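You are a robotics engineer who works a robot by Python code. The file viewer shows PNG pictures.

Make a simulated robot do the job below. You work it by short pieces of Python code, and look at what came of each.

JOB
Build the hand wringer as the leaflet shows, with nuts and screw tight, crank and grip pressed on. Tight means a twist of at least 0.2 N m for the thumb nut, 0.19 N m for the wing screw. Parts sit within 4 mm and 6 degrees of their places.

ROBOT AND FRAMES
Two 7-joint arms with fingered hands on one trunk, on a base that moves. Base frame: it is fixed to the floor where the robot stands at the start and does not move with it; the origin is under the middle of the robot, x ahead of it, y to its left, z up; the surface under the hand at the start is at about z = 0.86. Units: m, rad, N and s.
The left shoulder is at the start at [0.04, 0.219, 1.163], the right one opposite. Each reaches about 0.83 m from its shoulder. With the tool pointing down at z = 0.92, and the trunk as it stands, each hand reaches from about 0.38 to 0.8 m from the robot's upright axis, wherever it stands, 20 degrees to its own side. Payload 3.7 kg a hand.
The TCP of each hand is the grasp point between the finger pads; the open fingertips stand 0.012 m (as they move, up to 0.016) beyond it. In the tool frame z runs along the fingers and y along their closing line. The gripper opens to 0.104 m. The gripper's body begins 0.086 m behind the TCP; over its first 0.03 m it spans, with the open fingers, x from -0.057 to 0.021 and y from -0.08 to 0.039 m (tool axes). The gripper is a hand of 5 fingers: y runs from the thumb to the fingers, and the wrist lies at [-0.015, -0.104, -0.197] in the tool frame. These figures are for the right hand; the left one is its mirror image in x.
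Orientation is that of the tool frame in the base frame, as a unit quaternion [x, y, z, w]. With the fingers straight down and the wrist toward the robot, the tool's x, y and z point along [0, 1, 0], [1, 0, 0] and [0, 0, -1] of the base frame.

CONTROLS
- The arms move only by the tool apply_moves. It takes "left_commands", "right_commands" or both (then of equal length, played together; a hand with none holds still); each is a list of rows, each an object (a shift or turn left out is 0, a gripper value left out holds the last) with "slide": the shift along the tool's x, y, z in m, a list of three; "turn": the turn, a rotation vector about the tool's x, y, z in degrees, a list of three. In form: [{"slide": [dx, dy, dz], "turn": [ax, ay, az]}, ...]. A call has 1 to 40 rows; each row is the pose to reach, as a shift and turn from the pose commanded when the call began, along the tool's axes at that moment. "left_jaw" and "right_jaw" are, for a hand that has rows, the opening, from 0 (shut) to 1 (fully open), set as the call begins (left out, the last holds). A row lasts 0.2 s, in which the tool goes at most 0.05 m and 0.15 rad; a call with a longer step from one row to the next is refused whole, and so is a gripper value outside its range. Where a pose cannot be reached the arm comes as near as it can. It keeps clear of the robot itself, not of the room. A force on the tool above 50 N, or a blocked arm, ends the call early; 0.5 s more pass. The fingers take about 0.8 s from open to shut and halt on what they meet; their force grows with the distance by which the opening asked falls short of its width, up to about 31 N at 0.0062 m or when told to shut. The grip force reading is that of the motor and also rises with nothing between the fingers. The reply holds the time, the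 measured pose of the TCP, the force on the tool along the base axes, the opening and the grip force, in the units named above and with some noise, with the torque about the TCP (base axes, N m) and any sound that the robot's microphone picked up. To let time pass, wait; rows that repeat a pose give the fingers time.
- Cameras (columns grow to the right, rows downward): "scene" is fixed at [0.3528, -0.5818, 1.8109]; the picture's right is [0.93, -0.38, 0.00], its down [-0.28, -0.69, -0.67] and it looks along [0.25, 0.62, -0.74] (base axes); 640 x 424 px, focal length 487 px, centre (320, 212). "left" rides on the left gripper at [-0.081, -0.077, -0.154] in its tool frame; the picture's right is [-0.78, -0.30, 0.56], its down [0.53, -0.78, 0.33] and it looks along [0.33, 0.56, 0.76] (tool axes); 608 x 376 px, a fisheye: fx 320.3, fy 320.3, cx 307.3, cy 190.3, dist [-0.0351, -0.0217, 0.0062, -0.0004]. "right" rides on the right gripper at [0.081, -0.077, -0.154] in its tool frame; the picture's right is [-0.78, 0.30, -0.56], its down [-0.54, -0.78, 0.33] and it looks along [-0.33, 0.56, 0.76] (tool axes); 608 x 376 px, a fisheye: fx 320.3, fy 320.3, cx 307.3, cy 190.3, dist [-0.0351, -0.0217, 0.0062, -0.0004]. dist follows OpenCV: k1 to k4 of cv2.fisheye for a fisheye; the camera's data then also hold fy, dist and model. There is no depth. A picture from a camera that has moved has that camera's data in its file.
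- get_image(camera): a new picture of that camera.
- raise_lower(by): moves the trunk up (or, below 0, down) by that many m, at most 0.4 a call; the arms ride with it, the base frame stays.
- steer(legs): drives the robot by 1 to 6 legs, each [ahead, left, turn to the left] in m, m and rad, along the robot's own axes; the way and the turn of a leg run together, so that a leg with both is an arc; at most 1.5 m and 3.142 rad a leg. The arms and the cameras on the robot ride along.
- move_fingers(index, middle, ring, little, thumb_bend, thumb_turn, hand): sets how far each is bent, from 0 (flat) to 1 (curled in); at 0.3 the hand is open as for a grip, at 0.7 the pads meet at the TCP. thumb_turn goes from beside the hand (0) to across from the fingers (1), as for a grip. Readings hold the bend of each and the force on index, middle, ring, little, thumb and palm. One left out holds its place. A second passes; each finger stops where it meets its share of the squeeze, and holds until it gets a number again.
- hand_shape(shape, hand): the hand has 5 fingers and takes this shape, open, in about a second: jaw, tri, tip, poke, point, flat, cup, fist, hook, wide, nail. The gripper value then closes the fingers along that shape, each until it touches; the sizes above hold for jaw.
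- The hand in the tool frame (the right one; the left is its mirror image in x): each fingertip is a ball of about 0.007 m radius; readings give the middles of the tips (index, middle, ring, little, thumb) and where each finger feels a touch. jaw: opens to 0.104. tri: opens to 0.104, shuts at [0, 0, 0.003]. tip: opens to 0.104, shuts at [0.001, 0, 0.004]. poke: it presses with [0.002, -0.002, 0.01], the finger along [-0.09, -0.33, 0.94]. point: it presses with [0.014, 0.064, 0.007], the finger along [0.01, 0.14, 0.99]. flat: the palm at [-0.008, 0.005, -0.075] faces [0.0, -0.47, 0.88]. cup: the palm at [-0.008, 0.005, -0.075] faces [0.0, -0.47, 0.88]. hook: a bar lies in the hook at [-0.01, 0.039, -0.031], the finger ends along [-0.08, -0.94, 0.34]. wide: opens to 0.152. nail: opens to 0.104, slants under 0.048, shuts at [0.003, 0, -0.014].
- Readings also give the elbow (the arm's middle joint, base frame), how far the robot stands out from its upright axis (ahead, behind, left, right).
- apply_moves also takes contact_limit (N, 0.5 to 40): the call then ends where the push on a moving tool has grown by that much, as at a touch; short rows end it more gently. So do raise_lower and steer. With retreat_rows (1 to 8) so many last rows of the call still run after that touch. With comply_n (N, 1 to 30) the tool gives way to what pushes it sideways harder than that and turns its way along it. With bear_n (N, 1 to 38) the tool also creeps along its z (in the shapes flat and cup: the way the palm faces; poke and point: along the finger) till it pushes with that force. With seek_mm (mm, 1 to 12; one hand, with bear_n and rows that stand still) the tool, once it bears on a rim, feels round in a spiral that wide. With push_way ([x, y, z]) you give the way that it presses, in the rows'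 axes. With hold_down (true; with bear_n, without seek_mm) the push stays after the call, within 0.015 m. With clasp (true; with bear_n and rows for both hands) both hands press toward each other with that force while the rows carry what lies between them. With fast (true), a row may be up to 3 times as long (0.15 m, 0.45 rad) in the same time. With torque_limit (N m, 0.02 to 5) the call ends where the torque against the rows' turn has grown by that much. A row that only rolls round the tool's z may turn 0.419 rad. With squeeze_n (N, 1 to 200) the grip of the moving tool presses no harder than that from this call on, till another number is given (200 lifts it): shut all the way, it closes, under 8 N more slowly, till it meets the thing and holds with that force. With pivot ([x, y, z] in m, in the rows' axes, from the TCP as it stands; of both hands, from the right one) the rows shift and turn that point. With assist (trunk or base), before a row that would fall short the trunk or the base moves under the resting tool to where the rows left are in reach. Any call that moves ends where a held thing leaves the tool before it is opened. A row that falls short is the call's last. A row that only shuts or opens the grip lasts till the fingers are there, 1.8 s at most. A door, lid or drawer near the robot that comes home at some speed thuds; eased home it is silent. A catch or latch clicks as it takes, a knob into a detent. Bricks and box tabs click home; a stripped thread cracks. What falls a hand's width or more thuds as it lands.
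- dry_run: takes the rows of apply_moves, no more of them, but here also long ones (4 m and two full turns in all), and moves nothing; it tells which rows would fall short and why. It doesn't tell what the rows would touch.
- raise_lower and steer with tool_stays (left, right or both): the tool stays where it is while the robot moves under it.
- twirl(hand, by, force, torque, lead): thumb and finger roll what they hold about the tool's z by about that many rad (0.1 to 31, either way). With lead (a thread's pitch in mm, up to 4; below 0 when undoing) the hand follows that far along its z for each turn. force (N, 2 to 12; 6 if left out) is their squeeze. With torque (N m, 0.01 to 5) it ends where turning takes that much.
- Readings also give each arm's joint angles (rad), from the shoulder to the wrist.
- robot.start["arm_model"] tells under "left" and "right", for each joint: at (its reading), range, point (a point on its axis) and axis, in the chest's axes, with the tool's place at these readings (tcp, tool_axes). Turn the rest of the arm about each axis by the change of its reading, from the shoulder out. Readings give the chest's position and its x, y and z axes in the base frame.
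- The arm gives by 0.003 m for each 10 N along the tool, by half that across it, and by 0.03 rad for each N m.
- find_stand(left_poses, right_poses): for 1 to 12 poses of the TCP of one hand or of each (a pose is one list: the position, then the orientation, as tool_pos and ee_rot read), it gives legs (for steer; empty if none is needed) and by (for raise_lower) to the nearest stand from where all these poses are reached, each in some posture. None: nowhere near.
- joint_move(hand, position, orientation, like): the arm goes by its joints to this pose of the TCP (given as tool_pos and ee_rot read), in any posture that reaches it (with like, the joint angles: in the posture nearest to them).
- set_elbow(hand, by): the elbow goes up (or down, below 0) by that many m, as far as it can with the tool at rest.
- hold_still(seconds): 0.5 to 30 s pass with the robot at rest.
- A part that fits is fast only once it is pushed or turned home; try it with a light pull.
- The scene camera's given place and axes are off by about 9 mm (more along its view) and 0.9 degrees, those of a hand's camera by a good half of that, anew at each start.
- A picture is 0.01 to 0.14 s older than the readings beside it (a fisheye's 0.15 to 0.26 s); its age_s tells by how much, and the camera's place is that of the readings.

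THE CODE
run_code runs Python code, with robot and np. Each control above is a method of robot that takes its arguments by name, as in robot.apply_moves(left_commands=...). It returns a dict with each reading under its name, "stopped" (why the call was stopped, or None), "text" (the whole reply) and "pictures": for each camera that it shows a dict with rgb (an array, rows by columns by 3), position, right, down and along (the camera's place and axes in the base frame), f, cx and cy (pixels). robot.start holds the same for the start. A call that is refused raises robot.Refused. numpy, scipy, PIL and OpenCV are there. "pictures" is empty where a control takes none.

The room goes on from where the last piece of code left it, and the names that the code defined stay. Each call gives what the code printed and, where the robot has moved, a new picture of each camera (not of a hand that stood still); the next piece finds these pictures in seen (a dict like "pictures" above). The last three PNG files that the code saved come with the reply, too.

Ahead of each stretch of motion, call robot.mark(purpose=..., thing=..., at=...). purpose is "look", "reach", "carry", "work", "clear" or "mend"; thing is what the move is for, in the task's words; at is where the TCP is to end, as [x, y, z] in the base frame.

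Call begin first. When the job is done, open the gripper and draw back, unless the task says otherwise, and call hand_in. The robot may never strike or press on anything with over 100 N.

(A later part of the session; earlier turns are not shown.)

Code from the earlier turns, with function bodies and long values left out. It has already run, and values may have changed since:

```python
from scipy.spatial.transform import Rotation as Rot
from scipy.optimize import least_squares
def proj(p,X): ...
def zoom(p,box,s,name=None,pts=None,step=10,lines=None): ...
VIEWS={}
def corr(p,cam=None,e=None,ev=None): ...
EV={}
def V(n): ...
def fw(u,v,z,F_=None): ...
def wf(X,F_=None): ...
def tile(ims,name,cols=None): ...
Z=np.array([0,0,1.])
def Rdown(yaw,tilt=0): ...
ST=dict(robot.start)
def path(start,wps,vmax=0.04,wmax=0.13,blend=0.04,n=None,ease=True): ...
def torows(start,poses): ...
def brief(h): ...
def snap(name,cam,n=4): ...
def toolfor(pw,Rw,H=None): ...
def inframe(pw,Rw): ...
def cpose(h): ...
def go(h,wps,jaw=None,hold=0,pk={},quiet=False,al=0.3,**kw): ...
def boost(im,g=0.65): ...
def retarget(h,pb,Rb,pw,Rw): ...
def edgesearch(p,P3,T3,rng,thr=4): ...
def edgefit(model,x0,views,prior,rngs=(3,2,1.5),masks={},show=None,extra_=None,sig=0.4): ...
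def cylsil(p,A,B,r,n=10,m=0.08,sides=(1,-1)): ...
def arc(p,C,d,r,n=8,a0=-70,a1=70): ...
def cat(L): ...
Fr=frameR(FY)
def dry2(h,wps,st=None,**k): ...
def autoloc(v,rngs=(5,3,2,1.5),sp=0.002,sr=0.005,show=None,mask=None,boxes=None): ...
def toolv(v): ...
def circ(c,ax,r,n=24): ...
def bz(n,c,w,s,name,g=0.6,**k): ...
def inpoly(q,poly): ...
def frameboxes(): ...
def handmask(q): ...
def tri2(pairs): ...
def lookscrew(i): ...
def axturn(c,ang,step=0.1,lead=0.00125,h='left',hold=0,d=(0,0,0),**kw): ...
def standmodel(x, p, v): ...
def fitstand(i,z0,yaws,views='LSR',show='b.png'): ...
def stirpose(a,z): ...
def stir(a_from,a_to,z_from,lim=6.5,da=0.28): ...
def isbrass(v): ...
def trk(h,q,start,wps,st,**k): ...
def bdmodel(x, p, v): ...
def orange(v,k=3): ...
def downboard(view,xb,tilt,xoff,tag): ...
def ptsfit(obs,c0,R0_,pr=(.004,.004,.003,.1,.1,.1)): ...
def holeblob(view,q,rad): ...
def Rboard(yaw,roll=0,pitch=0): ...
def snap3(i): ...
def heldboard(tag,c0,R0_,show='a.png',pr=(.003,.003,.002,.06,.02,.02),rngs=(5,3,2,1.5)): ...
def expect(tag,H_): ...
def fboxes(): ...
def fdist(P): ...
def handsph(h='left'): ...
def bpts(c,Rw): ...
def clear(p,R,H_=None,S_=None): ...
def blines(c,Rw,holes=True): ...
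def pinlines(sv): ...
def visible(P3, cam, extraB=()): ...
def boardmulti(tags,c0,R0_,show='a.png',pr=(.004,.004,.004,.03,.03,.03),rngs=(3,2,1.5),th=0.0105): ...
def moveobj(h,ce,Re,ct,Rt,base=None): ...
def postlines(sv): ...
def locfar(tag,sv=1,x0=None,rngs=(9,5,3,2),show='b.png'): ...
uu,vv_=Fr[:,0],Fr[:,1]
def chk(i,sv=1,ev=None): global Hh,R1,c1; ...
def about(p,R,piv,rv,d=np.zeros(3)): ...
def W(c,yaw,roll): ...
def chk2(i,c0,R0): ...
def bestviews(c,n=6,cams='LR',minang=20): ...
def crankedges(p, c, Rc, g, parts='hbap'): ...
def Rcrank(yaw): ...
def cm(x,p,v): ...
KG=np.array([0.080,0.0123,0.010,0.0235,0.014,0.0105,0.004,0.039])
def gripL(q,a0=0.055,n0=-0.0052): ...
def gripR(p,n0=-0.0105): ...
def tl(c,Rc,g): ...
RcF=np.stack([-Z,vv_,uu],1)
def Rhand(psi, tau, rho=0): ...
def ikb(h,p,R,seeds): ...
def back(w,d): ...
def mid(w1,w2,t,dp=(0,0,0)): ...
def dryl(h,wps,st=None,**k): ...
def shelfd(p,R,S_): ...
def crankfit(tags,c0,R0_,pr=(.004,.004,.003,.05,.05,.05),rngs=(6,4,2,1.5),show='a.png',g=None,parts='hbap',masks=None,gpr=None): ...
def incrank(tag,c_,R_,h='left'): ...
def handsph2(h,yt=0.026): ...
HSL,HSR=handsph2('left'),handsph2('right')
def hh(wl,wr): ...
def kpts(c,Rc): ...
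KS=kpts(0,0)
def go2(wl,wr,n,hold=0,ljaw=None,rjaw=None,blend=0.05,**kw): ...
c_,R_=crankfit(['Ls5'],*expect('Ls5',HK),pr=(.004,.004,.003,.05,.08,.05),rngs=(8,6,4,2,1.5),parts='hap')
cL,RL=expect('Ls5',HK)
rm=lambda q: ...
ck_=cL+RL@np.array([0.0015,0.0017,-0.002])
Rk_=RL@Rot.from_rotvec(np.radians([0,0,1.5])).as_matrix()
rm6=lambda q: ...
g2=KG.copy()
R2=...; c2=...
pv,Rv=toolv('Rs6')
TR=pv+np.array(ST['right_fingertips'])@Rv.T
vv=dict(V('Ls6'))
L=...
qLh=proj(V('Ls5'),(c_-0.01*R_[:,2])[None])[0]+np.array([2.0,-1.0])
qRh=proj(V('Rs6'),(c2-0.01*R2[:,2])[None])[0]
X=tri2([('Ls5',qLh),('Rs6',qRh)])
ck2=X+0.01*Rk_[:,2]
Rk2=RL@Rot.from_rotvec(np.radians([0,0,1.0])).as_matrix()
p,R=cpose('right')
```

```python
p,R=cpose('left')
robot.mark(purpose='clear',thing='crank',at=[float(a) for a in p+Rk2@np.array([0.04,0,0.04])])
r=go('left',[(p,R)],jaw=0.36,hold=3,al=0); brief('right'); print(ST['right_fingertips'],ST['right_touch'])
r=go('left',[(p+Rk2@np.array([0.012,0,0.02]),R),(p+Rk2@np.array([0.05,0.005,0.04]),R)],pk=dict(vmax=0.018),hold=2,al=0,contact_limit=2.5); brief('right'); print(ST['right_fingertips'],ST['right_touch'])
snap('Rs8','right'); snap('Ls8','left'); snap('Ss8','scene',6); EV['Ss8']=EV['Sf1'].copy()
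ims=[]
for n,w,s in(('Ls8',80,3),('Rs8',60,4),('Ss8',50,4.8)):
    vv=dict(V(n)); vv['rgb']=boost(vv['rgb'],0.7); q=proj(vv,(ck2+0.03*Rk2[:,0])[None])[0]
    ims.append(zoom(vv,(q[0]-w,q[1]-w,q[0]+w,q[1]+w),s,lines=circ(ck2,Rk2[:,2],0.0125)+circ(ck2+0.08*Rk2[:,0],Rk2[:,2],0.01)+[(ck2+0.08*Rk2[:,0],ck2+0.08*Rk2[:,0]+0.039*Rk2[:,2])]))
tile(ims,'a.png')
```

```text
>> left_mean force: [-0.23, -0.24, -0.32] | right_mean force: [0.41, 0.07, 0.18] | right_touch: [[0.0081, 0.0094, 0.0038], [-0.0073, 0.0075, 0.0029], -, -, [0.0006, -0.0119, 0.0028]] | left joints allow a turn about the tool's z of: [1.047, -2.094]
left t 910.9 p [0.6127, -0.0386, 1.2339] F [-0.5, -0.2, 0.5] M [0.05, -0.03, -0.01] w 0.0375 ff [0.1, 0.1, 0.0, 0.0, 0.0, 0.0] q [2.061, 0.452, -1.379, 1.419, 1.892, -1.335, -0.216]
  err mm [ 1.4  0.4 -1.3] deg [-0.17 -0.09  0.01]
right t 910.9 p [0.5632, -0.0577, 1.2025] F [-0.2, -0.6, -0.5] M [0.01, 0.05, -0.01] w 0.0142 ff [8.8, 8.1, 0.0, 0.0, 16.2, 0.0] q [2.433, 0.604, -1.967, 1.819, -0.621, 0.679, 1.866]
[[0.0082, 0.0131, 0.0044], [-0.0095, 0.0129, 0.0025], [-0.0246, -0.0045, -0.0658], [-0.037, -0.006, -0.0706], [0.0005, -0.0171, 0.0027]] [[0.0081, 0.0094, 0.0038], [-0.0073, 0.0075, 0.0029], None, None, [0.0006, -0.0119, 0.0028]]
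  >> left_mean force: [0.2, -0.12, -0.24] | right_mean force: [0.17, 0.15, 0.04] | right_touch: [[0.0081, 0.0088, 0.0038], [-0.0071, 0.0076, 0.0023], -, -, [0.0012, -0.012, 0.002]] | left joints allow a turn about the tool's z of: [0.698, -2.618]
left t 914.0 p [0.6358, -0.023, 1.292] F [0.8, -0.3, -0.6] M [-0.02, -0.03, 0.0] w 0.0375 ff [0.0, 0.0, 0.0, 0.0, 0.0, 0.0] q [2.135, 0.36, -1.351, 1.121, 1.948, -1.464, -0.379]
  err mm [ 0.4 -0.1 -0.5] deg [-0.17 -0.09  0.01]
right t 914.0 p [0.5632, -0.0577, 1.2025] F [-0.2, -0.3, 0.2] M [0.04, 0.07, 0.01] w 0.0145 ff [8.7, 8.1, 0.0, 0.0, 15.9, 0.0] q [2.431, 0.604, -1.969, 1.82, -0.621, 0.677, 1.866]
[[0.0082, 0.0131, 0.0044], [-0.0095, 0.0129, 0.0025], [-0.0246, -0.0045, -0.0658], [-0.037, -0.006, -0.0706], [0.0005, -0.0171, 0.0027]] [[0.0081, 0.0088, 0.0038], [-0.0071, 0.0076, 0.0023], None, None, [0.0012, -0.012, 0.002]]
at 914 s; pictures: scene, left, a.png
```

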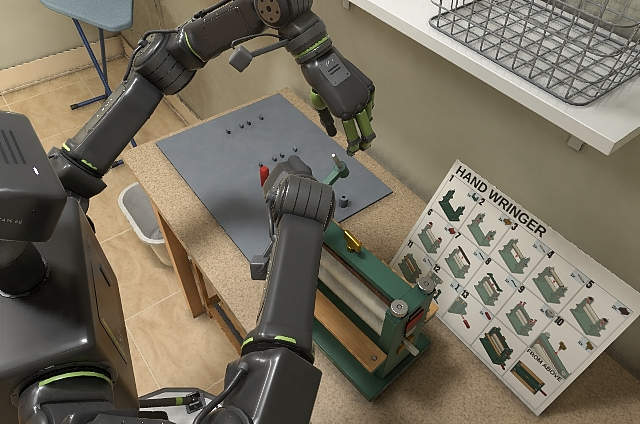

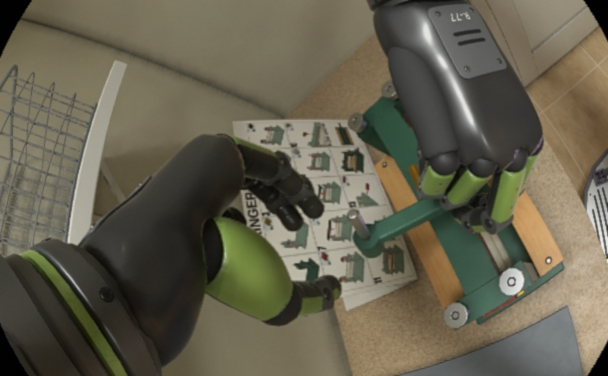

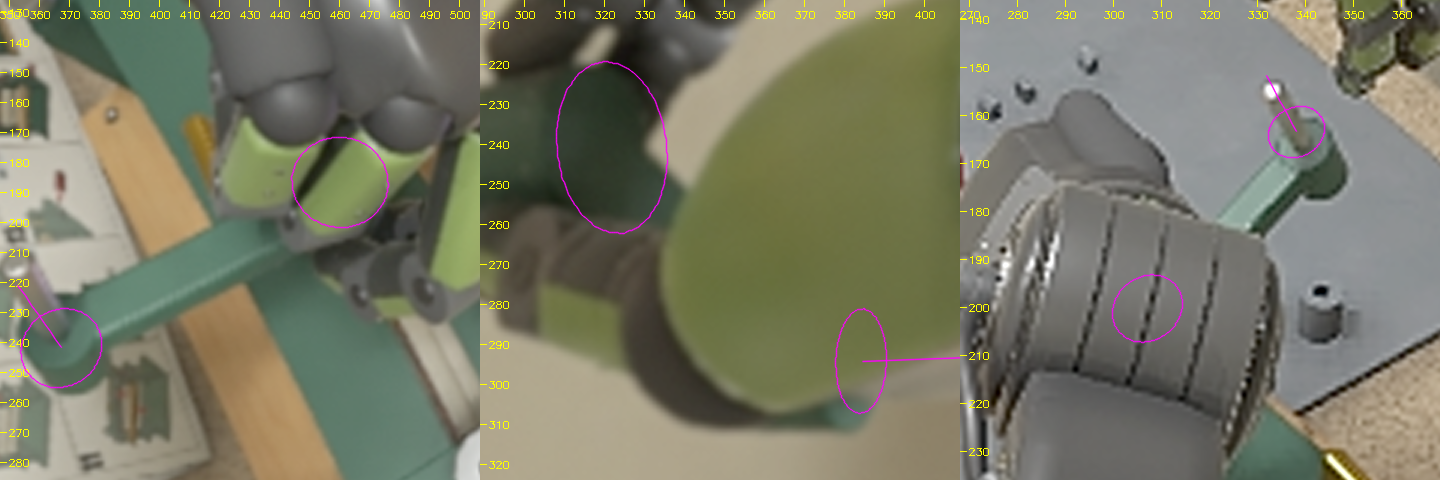

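```python
rm8=lambda q:~inpoly(q,[(283,258),(300,253),(335,259),(343,247),(331,236),(322,222),(290,226),(288,180),(390,115),(608,115),(608,290),(400,296),(378,303),(360,310),(340,312),(283,285)])
lm8=lambda q:(q[:,0]<415)&(q[:,0]>340)
sm8=lambda q:(q[:,0]>322)&(q[:,1]<182)
g2=KG.copy()
pv,Rv=toolv('Rs8')
c2,R2=crankfit(['Rs8','Ls8','Ss8'],ck2+Rk2@np.array([0.001,0,-0.002]),Rk2@Rot.from_rotvec([0,0.05,0]).as_matrix(),pr=(.002,.002,.003,.04,.06,.04),rngs=(5,3,2,1.5),parts='hbap',masks={'Rs8':rm8,'Ls8':lm8,'Ss8':sm8})
print(np.round((c2-ck2)@Rk2*1000,1),np.round(np.degrees(Rot.from_matrix(Rk2.T@R2).as_rotvec()),2)); HKR=incrank('Rs8',c2,R2,'right'); print(np.round(HKR['p']*1000,1),np.round(HKR['R'],3))
```

```text
n {'Rs8': 22, 'Ls8': 47, 'Ss8': 44} med res px 0.33
[-1.  -0.3 -2.1] [-0.3  -1.14 -3.15]
tips in crank [[-7.8, 13.4, -13.4], [9.0, 14.1, -7.3], [1.1, -16.4, -10.2]]
[-1.8 -0.6 -7.1] [[-0.97  -0.056 -0.236]
 [-0.06   0.998  0.01 ]
 [ 0.235  0.024 -0.972]]
at 914 s; pictures: a.png
```

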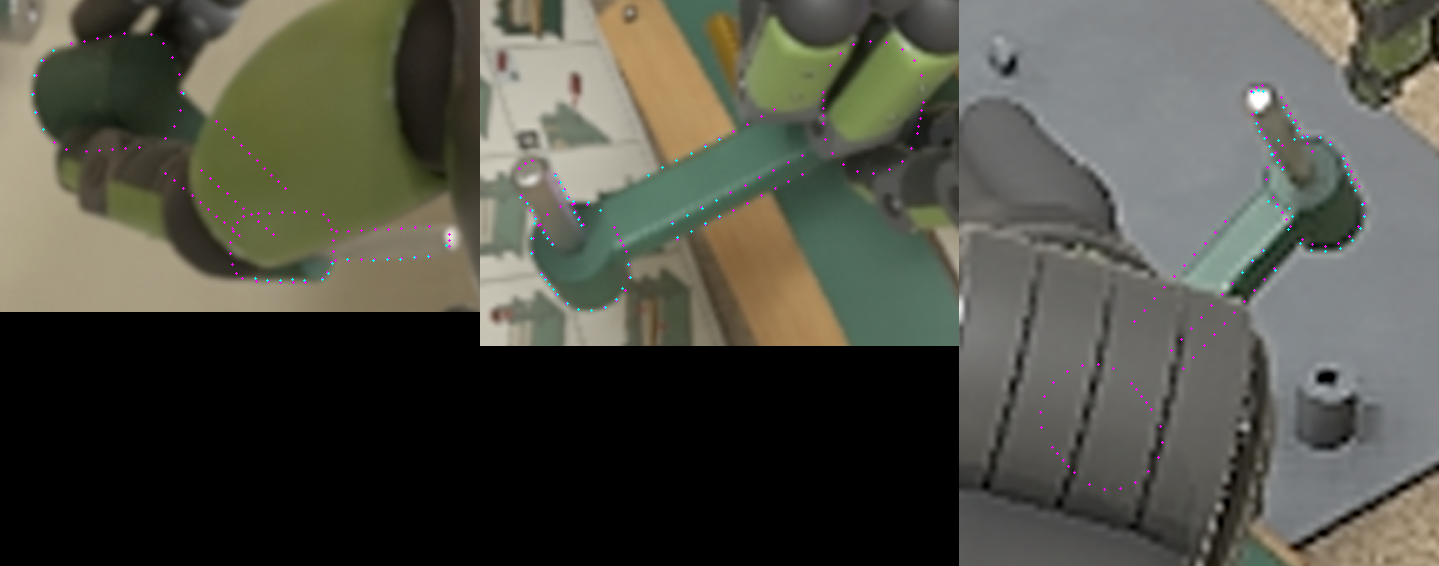

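```python
pL=cpose('left'); pR=cpose('right')
preR=toolfor(fw(0.186+0.05,0,0.9785),RcF,HKR)
holdL=(fw(0.078,0,1.135),Rdown(19,0))
wr=[mid(pR,preR,0.35,(0,-0.02,0.10)),mid(pR,preR,0.68,(0,-0.075,0.095)),(preR[0]+0.02*uu+0.03*Z,preR[1]),preR]
wl=[mid(pL,holdL,0.3,(0.0,0.04,0.04)),mid(pL,holdL,0.75,(0,0.02,0.06)),holdL]
n=26; PL=path(pL,wl,n=n,blend=0.06); PR=path(pR,wr,n=n,blend=0.06)
for a,b in list(zip(PL,PR))[1::2]:
    kk=(b[0]+b[1]@HKR['p'],b[1]@HKR['R']); KP=kk[0]+KS[:,:3]@kk[1].T; A=a[0]+HSL[:,:3]@a[1].T
    print(np.round(wf(b[0])*1000),hh(a,b)[0],'K-L',round((np.linalg.norm(A[:,None]-KP[None],axis=2)-HSL[:,3][:,None]-KS[:,3]).min()*1000),'L',clear(*a,S_=HSL)[5:27],shelfd(*a,HSL),'K',clear(*kk,S_=KS)[5:25],'R',clear(*b,S_=HSR)[5:27])
print(max(Rot.from_matrix(PL[i+1][1]@PL[i][1].T).magnitude() for i in range(n-1)),max(Rot.from_matrix(PR[i+1][1]@PR[i][1].T).magnitude() for i in range(n-1)))
print(robot.dry_run(left_commands=torows(pL,PL),right_commands=torows(pR,PR+[toolfor(fw(0.18,0,0.9785),RcF,HKR)])[:-1])['text'].split('\n')[0])
print(hh((holdL[0]-0.016*Z,holdL[1]),toolfor(fw(0.18,0,0.9785),RcF,HKR)))
```

```text
[ -42.  -43. 1206.] 51.0 K-L 13 L [(141.3, 'wing', 0), ( (116, 342) K [(54.0, 'wing', 8),  R [(61.9, 'wing', 14), (
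[ -13.  -41. 1212.] 46.6 K-L 44 L [(140.1, 'wing', 0), ( (112, 340) K [(56.1, 'wing', 8),  R [(63.8, 'wing', 14), (
[  17.  -39. 1216.] 54.2 K-L 79 L [(137.3, 'wing', 0), ( (110, 337) K [(59.5, 'wing', 8),  R [(66.9, 'wing', 14), (
[  45.  -37. 1215.] 66.9 K-L 102 L [(131.3, 'wing', 0), ( (110, 337) K [(60.8, 'wing', 8),  R [(75.0, 'wing', 14), (
[  82.  -37. 1208.] 86.6 K-L 122 L [(125.9, 'wing', 0), ( (112, 338) K [(44.2, 'nutsR', 10) R [(67.5, 'nutsR', 14), 
[ 121.  -37. 1190.] 115.1 K-L 147 L [(117.1, 'wing', 14),  (116, 340) K [(12.1, 'nutsR', 10) R [(45.3, 'nutsR', 14), 
[ 159.  -38. 1169.] 143.7 K-L 170 L [(105.8, 'wing', 14),  (123, 343) K [(19.5, 'nutsR', 10) R [(29.8, 'nutsR', 14), 
[ 191.  -35. 1144.] 167.9 K-L 190 L [(95.2, 'wing', 14), ( (131, 348) K [(20.5, 'nutsR', 8), R [(30.3, 'nutsR', 5), (
[ 212.  -29. 1115.] 186.8 K-L 203 L [(83.3, 'wing', 14), ( (141, 349) K [(36.6, 'nutsR', 8), R [(35.4, 'nutsR', 0), (
[ 226.  -20. 1080.] 193.5 K-L 205 L [(63.7, 'wing', 14), ( (157, 351) K [(45.8, 'shaft', 10) R [(53.4, 'nutsR', 0), (
[ 237.  -10. 1045.] 193.0 K-L 199 L [(38.6, 'wing', 14), ( (180, 355) K [(45.1, 'shaft', 10) R [(69.0, 'postR', 0), (
[ 242.   -3. 1015.] 187.0 K-L 187 L [(32.9, 'wing', 5), (3 (206, 358) K [(47.3, 'shaft', 8), R [(59.3, 'shaft', 5), (
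[229.   1. 979.] 183.4 K-L 184 L [(17.7, 'top', 5), (31 (220, 359) K [(25.5, 'shaft', 8), R [(39.7, 'shaft', 0), (
0.06401857646374688 0.10100662200978339
every row is in reach
(np.float64(136.1), 0, 0)
at 914 s; pictures: scene
```

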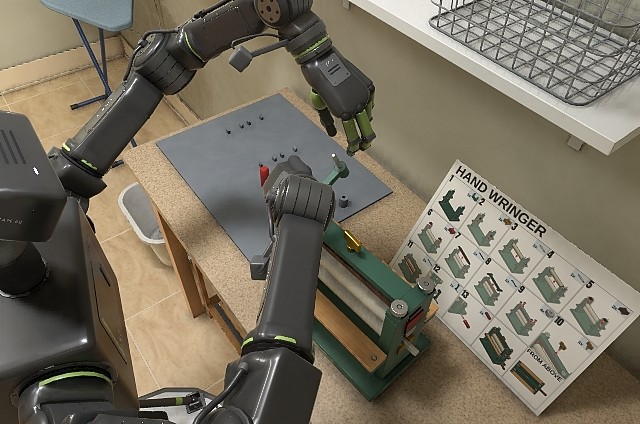

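```python
wr=[mid(pR,preR,0.12,(-0.012,-0.005,0.025)),mid(pR,preR,0.38,(0,-0.035,0.125)),mid(pR,preR,0.70,(0.0,-0.10,0.12)),(preR[0]+0.025*uu+0.04*Z,preR[1]),preR]
wl=[mid(pL,holdL,0.15,(0.005,0.035,0.04)),mid(pL,holdL,0.7,(0,0.02,0.07)),holdL]
n=27; PL=path(pL,wl,n=n,blend=0.06); PR=path(pR,wr,n=n,blend=0.06); o=[]
for a,b in list(zip(PL,PR)):
    kk=(b[0]+b[1]@HKR['p'],b[1]@HKR['R']); KP=kk[0]+KS[:,:3]@kk[1].T; A=a[0]+HSL[:,:3]@a[1].T
    o.append((hh(a,b)[0],round((np.linalg.norm(A[:,None]-KP[None],axis=2)-HSL[:,3][:,None]-KS[:,3]).min()*1000),float(clear(*kk,S_=KS).split('(')[1].split(',')[0]),float(clear(*b,S_=HSR).split('(')[1].split(',')[0]),shelfd(*a,HSL)[0]))
o=np.array(o); print(o[:4],o.min(0),o.argmin(0))
t=robot.dry_run(left_commands=torows(pL,PL),right_commands=torows(pR,PR))['text'].split('\n')[0]; print(t)
if o.min(0)[1]>=9 and o.min(0)[2]>22 and t.startswith('every'):
    robot.mark(purpose='carry',thing='crank',at=[float(a) for a in preR[0]])
    r=go2(wl,wr,n=n,hold=3,ljaw=0.14,blend=0.06); print(ST['right_fingertips'],ST['right_touch'])
    snap('Ls9','left'); snap('Rs9','right'); snap('Ss9','scene',6); EV['Ss9']=EV['Sf1'].copy()
```

```text
[[ 64.5  17.   57.3  60.7 116. ]
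 [ 63.7  28.   53.7  60.5 112. ]
 [ 65.3  46.   53.8  62.6 108. ]
 [ 63.8  57.   57.3  65.4 107. ]] [ 62.   17.   25.5  39.7 105. ] [ 4  0 26 26  6]
every row is in reach
  >> left_mean force: [0.08, 0.04, -0.07] | right_mean force: [-0.06, -0.08, -0.89] | right_touch: [[0.0069, 0.0086, 0.0035], [-0.0085, 0.0098, 0.0027], -, -, [-0.0013, -0.0111, 0.0026]] | left joints allow a turn about the tool's z of: [2.094, -0.175] | right joints allow a turn about the tool's z of: [0.524, -0.349]
left t 920.8 p [0.652, -0.1803, 1.1342] F [-0.2, 0.6, -0.2] M [-0.02, -0.02, -0.06] w 0.0129 ff [0.0, 0.1, 0.0, 0.0, 0.0, 0.1] q [2.056, -0.202, -1.667, 1.03, 1.429, -1.621, 1.513]
  err mm [ 1.4 -1.9 -0.8]
right t 920.8 p [0.7001, -0.3203, 0.9789] F [0.0, -0.7, -0.8] M [0.01, 0.03, -0.02] w 0.0132 ff [13.7, 13.1, 0.1, 0.0, 21.5, 0.0] q [1.473, 0.789, -2.073, 0.77, 0.353, 1.267, 2.531]
  err mm [-0.2  0.4  0.3]
[[0.0081, 0.0132, 0.0043], [-0.0093, 0.0124, 0.0032], [-0.0246, -0.0045, -0.0658], [-0.037, -0.006, -0.0706], [-0.0034, -0.0163, 0.0022]] [[0.0069, 0.0086, 0.0035], [-0.0085, 0.0098, 0.0027], None, None, [-0.0013, -0.0111, 0.0026]]
at 921 s; pictures: scene, right, left
```

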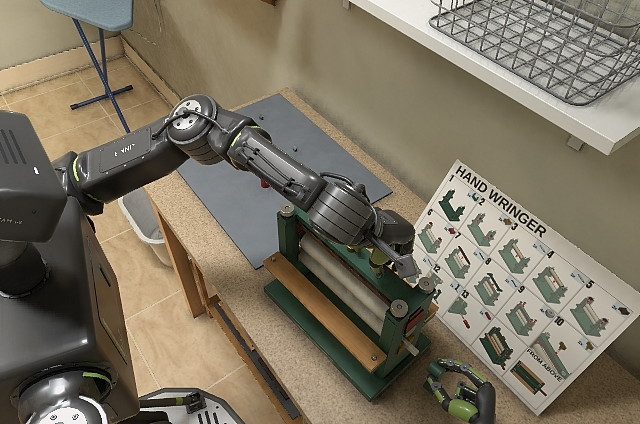

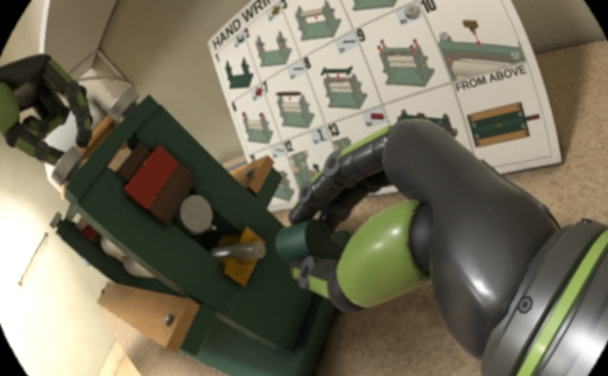

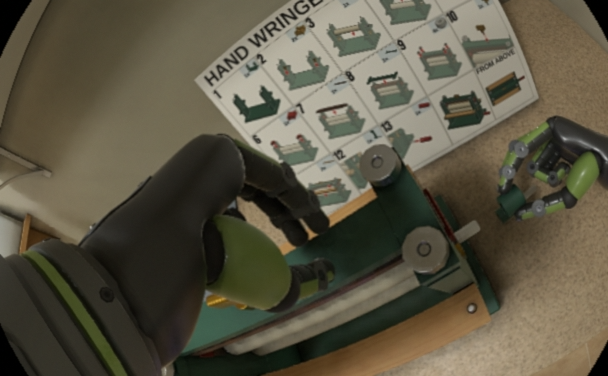

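```python
rhm=lambda q:~inpoly(q,[(272,225),(290,205),(330,160),(400,112),(608,112),(608,376),(470,376),(430,290),(370,315),(335,312),(285,285),(272,255)])
autoloc('Rs9',rngs=(8,5,3,2,1.5),mask=rhm,sp=0.003,sr=0.005,show='b.png')
autoloc('Ls9',rngs=(8,5,3,2,1.5),mask=handmask,sp=0.003,sr=0.005)
def views3(i,c,ws=(45,60,30),name='a.png',lines=None,S_=470):
    ims=[]
    for n,w in zip(('L'+i,'R'+i,'S'+i),ws):
        vv=dict(V(n)); vv['rgb']=boost(vv['rgb'],0.6); q=proj(vv,c[None])[0]
        ims.append(zoom(vv,(q[0]-w,q[1]-w,q[0]+w,q[1]+w),S_/2/w,lines=lines))
    tile(ims,name)
views3('s9',fw(0.205,0,0.97))
```

```text
Rs9 n 68 EV mm [-0.4  4.8  0.4] deg [0.05 0.03 0.21] med px 0.11
Ls9 n 36 EV mm [-0.9 -0.4 -1.2] deg [ 0.05  0.11 -0.55] med px 0.16
at 921 s; pictures: b.png, a.png
```

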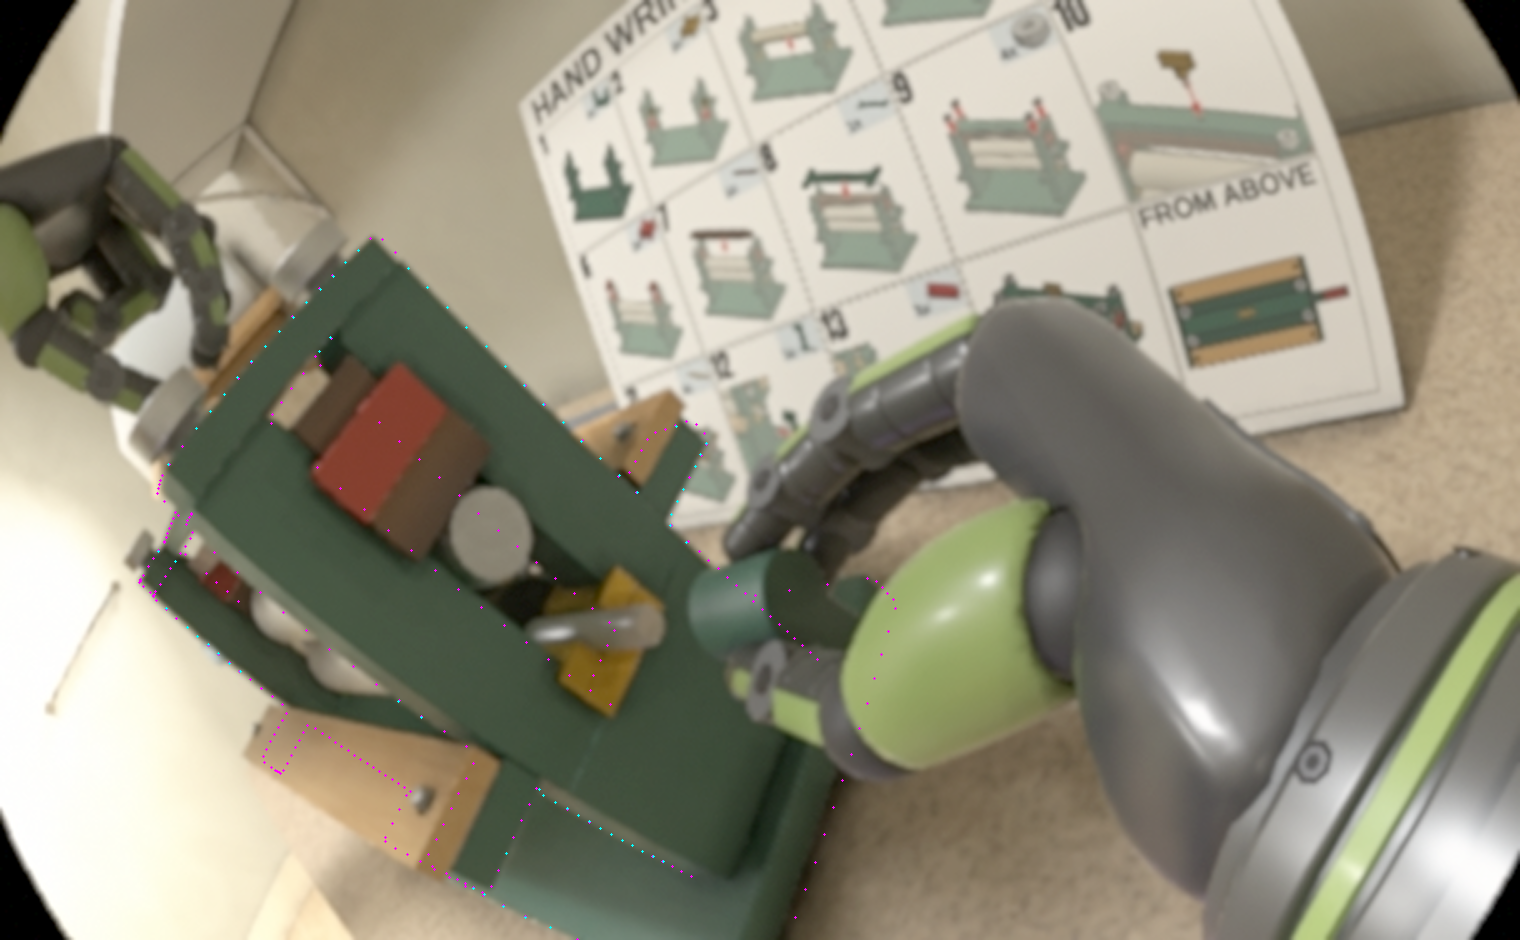

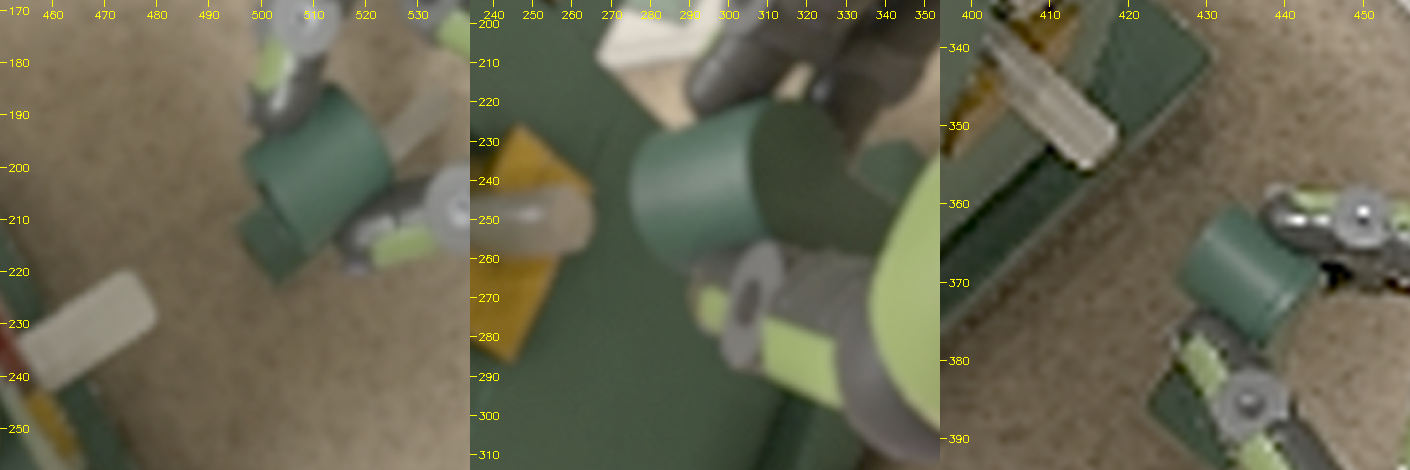

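```python
def shaftm(x,p,v):
    E_=fw(x[0],x[1],x[2]); A=E_-0.020*uu; L=cylsil(p,A,E_-0.002*uu,x[3],8)
    out=(p['position']-E_)@uu>0
    L.append(arc(p,E_-0.0003*uu,uu,x[3]-0.0008,5,*((130,230) if out else(-50,50)))); return cat(L)
xs=edgefit(shaftm,[0.180,0,0.9785,0.006],['Ls9','Rs9','Ss9'],(.003,.002,.002,.0005),rngs=(3,2,1.5),show='b.png'); print(np.round(xs*1000,1))
def polymask(*polys): return lambda q:~np.any([inpoly(q,p_) for p_ in polys],0)
mL=polymask([(495,165),(515,165),(513,184),(507,193),(497,192)],[(514,212),(523,202),(540,198),(540,222),(514,222)])
mR=polymask([(288,205),(310,190),(350,190),(345,225),(326,232),(318,219),(292,226)],[(289,262),(305,254),(336,262),(345,240),(360,222),(400,200),(430,230),(430,285),(370,304),(335,312),(289,285)])
mS=polymask([(436,357),(470,355),(470,375),(443,369),(437,364)],[(425,374),(432,373),(450,388),(450,400),(438,398),(425,379)])
c0,R0=expect('Rs9',HKR); inframe(c0,R0@RcF.T@Fr)
ck3,Rk3=crankfit(['Ls9','Rs9','Ss9'],c0,R0,pr=(.002,.002,.002,.05,.05,.06),rngs=(4,3,2,1.5),parts='hbp',masks={'Ls9':mL,'Rs9':mR,'Ss9':mS})
def krep(c,Rk):
    print('hub face',np.round(wf(c)*1000,1),'mouth',np.round(wf(c-0.0235*Rk[:,2])*1000,1),'rot about u,v,z',np.round(np.degrees(Fr.T@Rot.from_matrix(Rk@RcF.T).as_rotvec()),1))
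krep(c0,R0); krep(ck3,Rk3); HKR2=incrank('Rs9',ck3,Rk3,'right')
```

```text
n {'Ls9': 21, 'Rs9': 21, 'Ss9': 21} med res px 0.36
[181.8  -1.2 981.1   6. ]
  in frame mm [231.8   1.9 979.1] rot u,v,z deg [-0.  -0.2  0.1]
n {'Ls9': 20, 'Rs9': 14, 'Ss9': 21} med res px 0.33
hub face [231.8   1.9 979.1] mouth [208.3   1.9 979.1] rot about u,v,z [-0.  -0.2  0.1]
hub face [235.9  -1.  982.3] mouth [212.4  -0.8 983.3] rot about u,v,z [ 4.3  2.5 -0.7]
tips in crank [[-2.5, 16.5, -17.7], [13.8, 15.5, -11.8], [7.5, -13.1, -12.3]]
at 921 s; pictures: b.png, a.png
```

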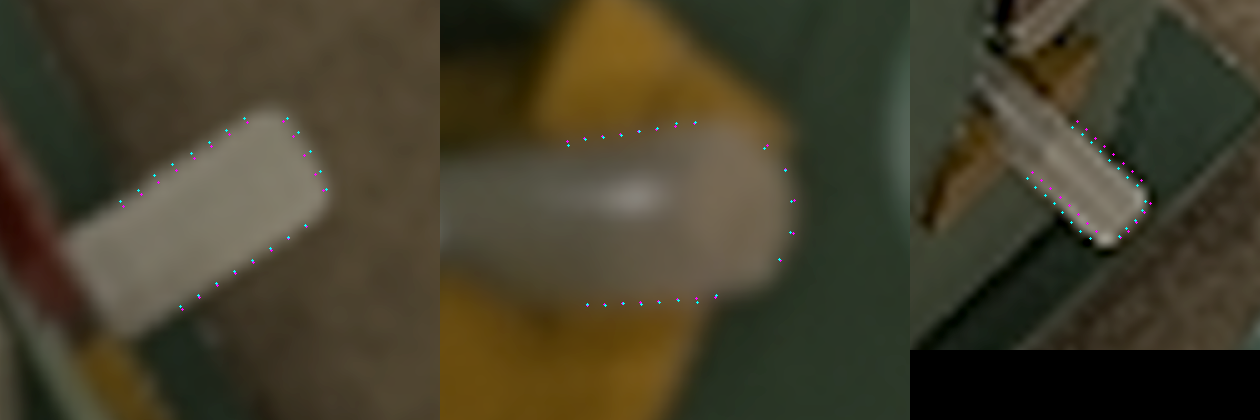

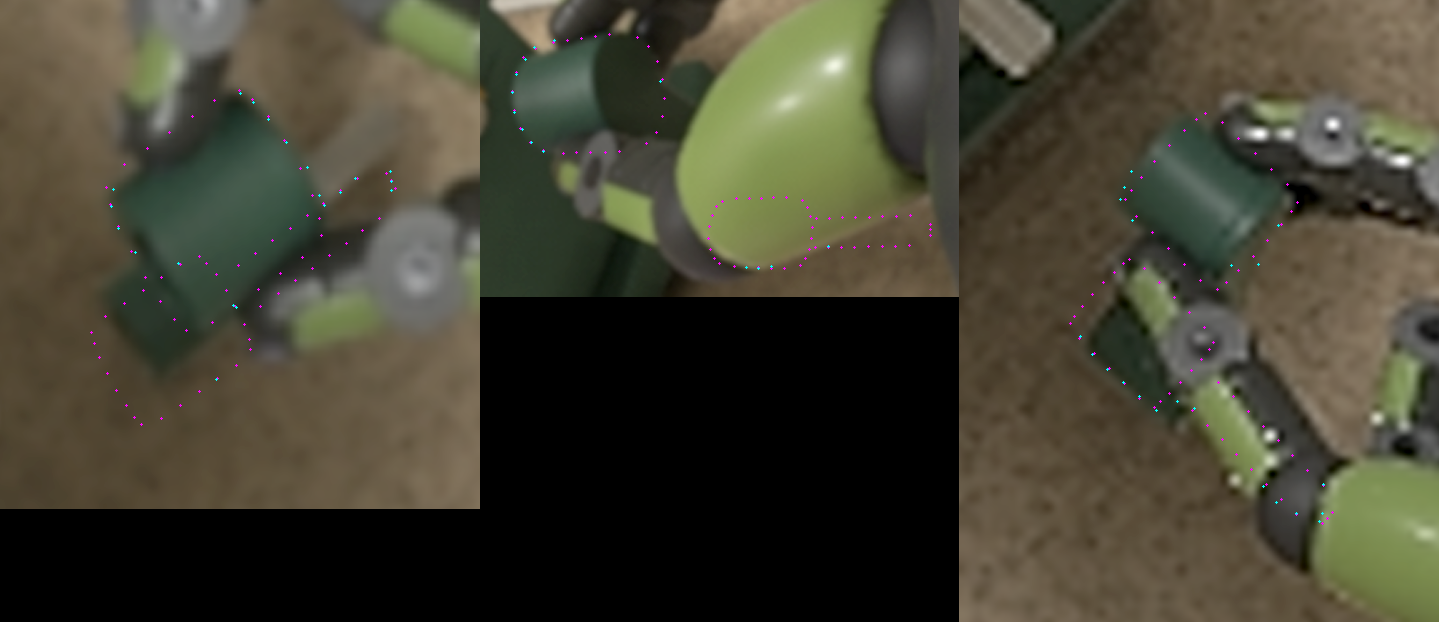

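```python
xs=edgefit(shaftm,[0.180,0,0.9785,0.006],['Rs9','Ss9'],(.003,.002,.002,.0002),rngs=(3,2,1.5)); print(np.round(xs*1000,1))
def alignshaft(tag,xs):
    x=EV.get(tag,np.zeros(6)).copy()
    for rng in(4,2,1.5):
        p=corr(VIEWS[tag],ev=x); P3,T3=shaftm(xs,p,tag); q,n,ok=edgesearch(p,P3,T3,rng); x0=EV.get(tag,np.zeros(6))
        f=lambda y:np.r_[((proj(corr(VIEWS[tag],ev=y),P3[ok])-q[ok])*n[ok]).sum(1)/0.4,(y[:3]-x0[:3])/0.001,(y[3:]-x0[3:])/0.003]
        x=least_squares(f,x,x_scale=0.002).x
    print(tag,'dEV',np.round((x-x0)[:3]*1000,1),np.round(np.degrees((x-x0)[3:]),2)); EV[tag]=x
alignshaft('Ls9',xs)
obs=[('Ls9',(0,0,0),(518.5,192.5)),('Ls9',(0,0,-0.0235),(503,207)),('Ls9',(0.08,0,-0.0235),(499.7,217.2)),('Ls9',(0.08,0,0.039),(533,187.8)),
     ('Ss9',(0,0,0),(440.3,373.5)),('Ss9',(0,0,-0.0235),(429.6,364.3)),('Rs9',(0,0,0),(317,240.5)),('Rs9',(0,0,-0.0235),(288,244))]
c1,R1=ptsfit([(v,l,np.array(q)) for v,l,q in obs],c0,R0,pr=(.004,.004,.004,.15,.15,.15)); krep(c1,R1)
mL=polymask([(495,165),(515,165),(513,184),(507,193),(497,192)],[(514,212),(523,202),(540,198),(540,222),(514,222)],[(500,201),(512,188),(522,201),(510,213)])
mS=polymask([(436,357),(470,355),(470,375),(443,369),(437,364)],[(425,374),(432,373),(470,388),(470,410),(438,410),(432,390),(425,379)])
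mR=polymask([(288,205),(310,190),(350,190),(345,225),(326,232),(318,219),(292,226)],[(289,262),(305,254),(325,240),(345,240),(360,222),(400,200),(460,230),(460,320),(335,320),(289,285)])
ck3,Rk3=crankfit(['Ls9','Rs9','Ss9'],c1,R1,pr=(.001,.001,.001,.02,.02,.02),rngs=(2,1.5,1.5),parts='hbp',masks={'Ls9':mL,'Rs9':mR,'Ss9':mS})
krep(ck3,Rk3); HKR2=incrank('Rs9',ck3,Rk3,'right')
```

```text
n {'Rs9': 21, 'Ss9': 21} med res px 0.35
[181.6  -1.5 981.2   6. ]
Ls9 dEV [-0.3  0.3 -0.4] [0.03 0.07 0.02]
res [ 0.4  0.2 -1.3 -0.2 -1.6  0.5  1.3 -0.3  1.2  0.5  0.8  0.4 -0.1 -0.8 -0.2  1.3]
hub face [235.2  -1.  983.6] mouth [211.7  -2.  983.2] rot about u,v,z [ 8.  -1.   2.5]
n {'Ls9': 34, 'Rs9': 3, 'Ss9': 15} med res px 0.3
hub face [235.5  -2.2 983.3] mouth [212.   -2.9 982.8] rot about u,v,z [ 9.3 -1.1  1.9]
tips in crank [[-0.9, 18.5, -16.3], [15.7, 15.8, -11.4], [6.8, -12.1, -12.9]]
at 921 s; pictures: a.png
```

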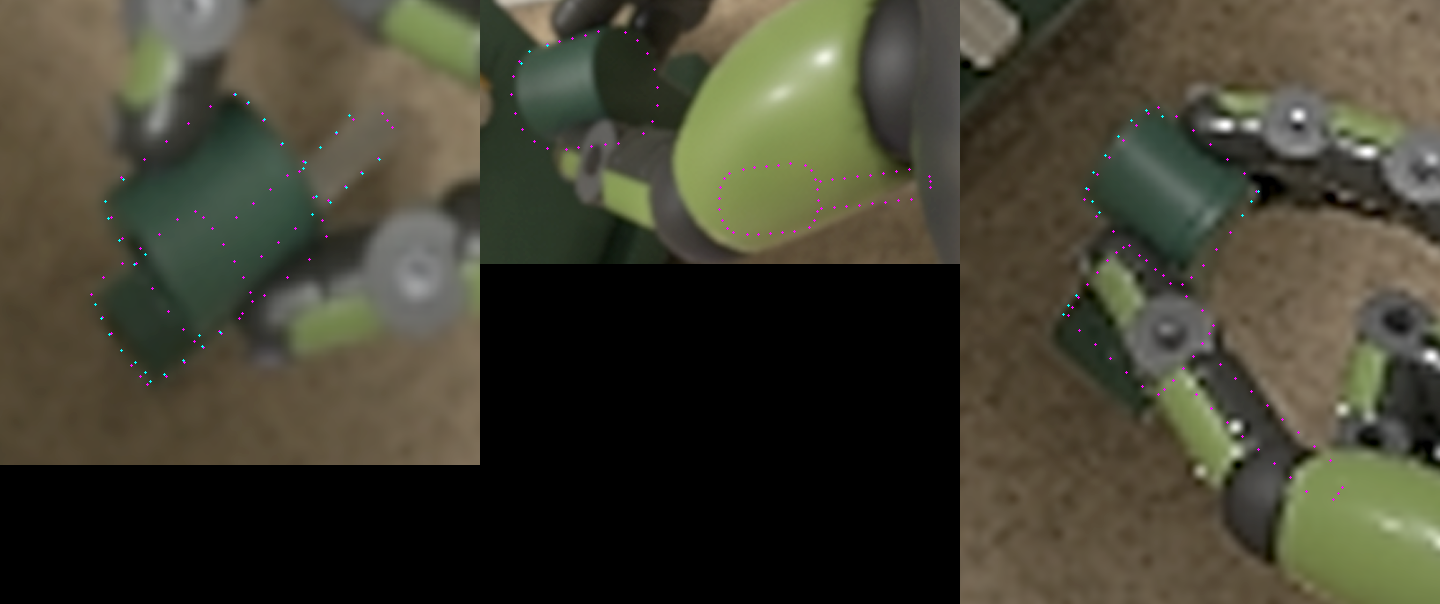

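```python
def klines(c,Rk):
    a,b,n=Rk.T; cb_=c+0.08*a
    return circ(c,n,0.0125,16)+circ(c-0.0235*n,n,0.0125,16)+circ(cb_,n,0.01,16)+circ(cb_-0.0235*n,n,0.01,16)+[(cb_,cb_+0.039*n)]+[(c+0.011*a+s*0.0067*b,cb_-0.007*a+s*0.0067*b) for s in(-1,1)]
ims=[]
for ang in(None,9,4.5):
    Rt=Rot.from_rotvec(np.radians((ang or 0)-9.3)*uu).as_matrix()@Rk3; L=klines(ck3,Rt) if ang else None
    for n,bx,s in(('Ls9',(488,175,542,229),6),('Rs9',(290,210,440,330),2.7),('Ss9',(415,355,465,405),6.5)):
        vv=dict(V(n)); vv['rgb']=boost(vv['rgb'],0.55); ims.append(zoom(vv,bx,s,lines=L))
tile(ims,'a.png',3)
print(wf(V('Ls9')['position']),wf(V('Rs9')['position']),wf(V('Ss9')['position']))
```

```text
[ 0.1618 -0.0803  1.2956] [ 0.3523 -0.0869  1.0884] [ 0.3454 -0.4016  1.7893]
at 921 s; pictures: a.png
```

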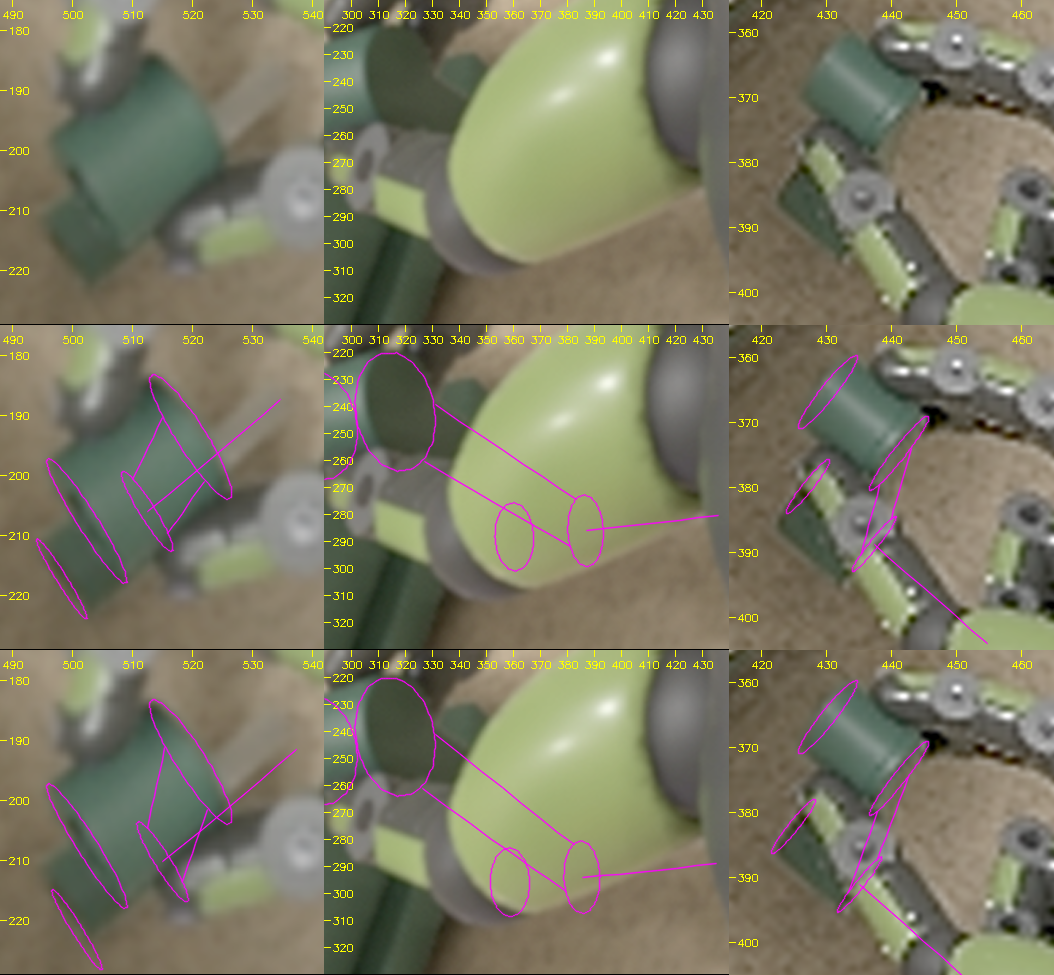

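```python
snap('Lt0','left',4); snap('Rt0','right',4); snap('St0','scene',6); EV['St0']=EV['Sf1'].copy(); EV['Lt0']=EV['Ls9'].copy(); EV['Rt0']=EV['Rs9'].copy()
ims=[]
for i in('s9','t0'):
    for n,bx,s in(('L'+i,(488,175,542,229),8),('R'+i,(270,200,440,330),3.3),('S'+i,(415,355,465,405),8.6)):
        vv=dict(V(n)); vv['rgb']=boost(vv['rgb'],0.55); ims.append(zoom(vv,bx,s))
tile(ims,'a.png',3)
```

```text
at 921 s; pictures: a.png
```

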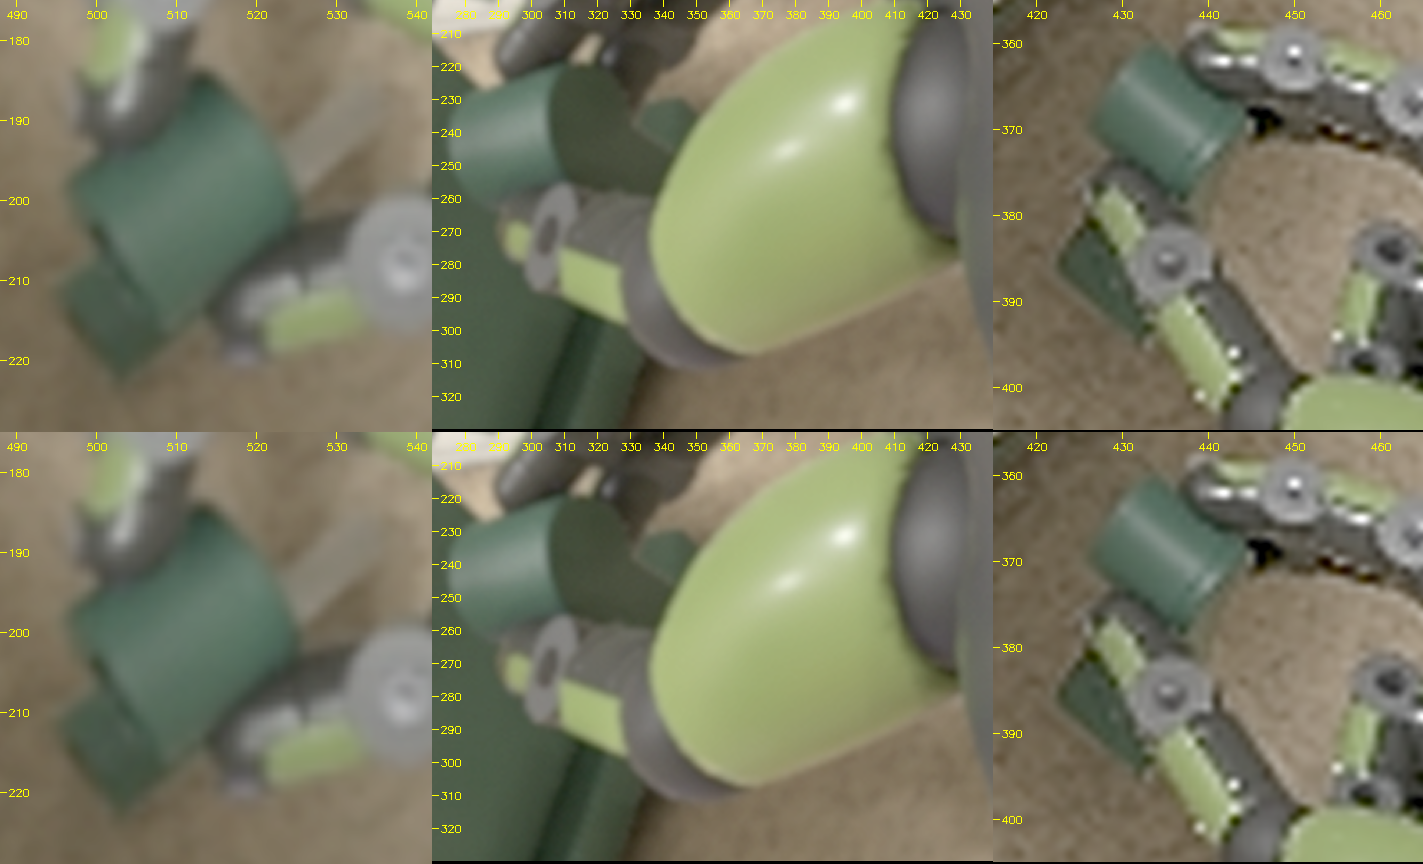

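```python
SH=fw(xs[0],xs[1],xs[2])
ce=fw(0.2354,-0.0018,0.9833); Re=Rot.from_rotvec(Fr@np.radians([8.3,-0.9,1.6])).as_matrix()@RcF
wR=retarget('right',ce,Re,SH+(0.0235+0.007)*uu,RcF)
pL=cpose('left'); wL=(pL[0]-0.0125*Z,pL[1])
print(dry2('right',[wR,(wR[0]-0.03*uu,wR[1])],vmax=0.02))
robot.mark(purpose='carry',thing='crank',at=[float(a) for a in wR[0]])
r=go2([wL],[wR],n=6,hold=1)
robot.mark(purpose='work',thing='frame',at=[float(a) for a in wL[0]-0.003*Z])
p,R=cpose('left'); r=go('left',[(p,R)],hold=5,al=0,bear_n=18,hold_down=True); print(ST['left_touch'],ST['right_fingertips'])
def snapk(i,prevL=None):
    snap('L'+i,'left'); snap('R'+i,'right'); snap('S'+i,'scene',6); EV['S'+i]=EV['Sf1'].copy(); EV['R'+i]=EV['Rs9'].copy(); EV['L'+i]=EV[prevL or 'Ls9'].copy()
    autoloc('R'+i,rngs=(5,3,2,1.5),mask=rhm,sp=0.004,sr=0.005); autoloc('L'+i,rngs=(5,3,2,1.5),mask=handmask,sp=0.003,sr=0.005)
snapk('t1')
views3('t1',fw(0.195,0,0.97),ws=(35,50,25))
```

```text
every row is in reach
  >> right_touch: [[0.0063, 0.0104, 0.004], [-0.0079, 0.0076, 0.002], -, -, [0.0002, -0.0122, 0.0023]] | left joints allow a turn about the tool's z of: [2.094, -0.349] | right joints allow a turn about the tool's z of: [0.349, -0.698]
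left t 922.2 p [0.6513, -0.1785, 1.1224] F [-0.7, 0.3, 0.2] M [-0.01, 0.02, 0.0] w 0.0129 ff [0.0, 0.0, 0.0, 0.1, 0.0, 0.0] q [2.012, -0.194, -1.627, 1.051, 1.37, -1.648, 1.524]
  err mm [ 0.7 -0.1 -0.1]
right t 922.2 p [0.6938, -0.2992, 0.9761] F [-0.7, -0.4, -1.3] M [0.02, -0.02, 0.0] w 0.0132 ff [15.2, 13.0, 0.0, 0.1, 22.7, 0.0] q [1.562, 0.834, -2.135, 0.953, 0.307, 1.117, 2.665]
  err mm [ 1.3 -0.5 -0.2]
STOPPED: stopped in row 5 (right hand): the held thing left the tool; the commanded pose is now the measured one
  >> left_mean force: [-1.07, -0.16, 10.68] | right_mean force: [0.3, -1.52, -0.41] | left joints allow a turn about the tool's z of: [2.094, -0.349] | heard: thud | stopped in row 5 (right hand): the held thing left the tool; the commanded pose is now the measured one
left t 923.5 p [0.6518, -0.1792, 1.1186] F [-0.3, 0.5, 5.1] M [-0.04, 0.09, 0.02] w 0.0134 ff [0.1, 0.0, 0.1, 0.0, 0.0, 0.0] q [2.004, -0.188, -1.621, 1.058, 1.361, -1.644, 1.529]
  err mm [ 1.2 -0.8 -3.9] deg [-0.51  0.08 -0.2 ]
[[-0.0097, 0.0059, 0.0041], [0.0075, 0.0051, 0.0031], None, None, [-0.0011, -0.009, 0.0028]] [[0.0111, 0.0051, 0.0048], [-0.0104, 0.0017, 0.0034], [-0.0252, -0.0066, -0.0557], [-0.0364, -0.0078, -0.0624], [0.0006, 0.0002, 0.0018]]
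Rt1 n 65 EV mm [-0.1  5.3  0.1] deg [0.07 0.05 0.11] med px 0.09
Lt1 n 44 EV mm [ 0.9  1.3 -7.9] deg [0.05 0.05 0.04] med px 0.37
at 924 s; pictures: scene, right, left, a.png
```

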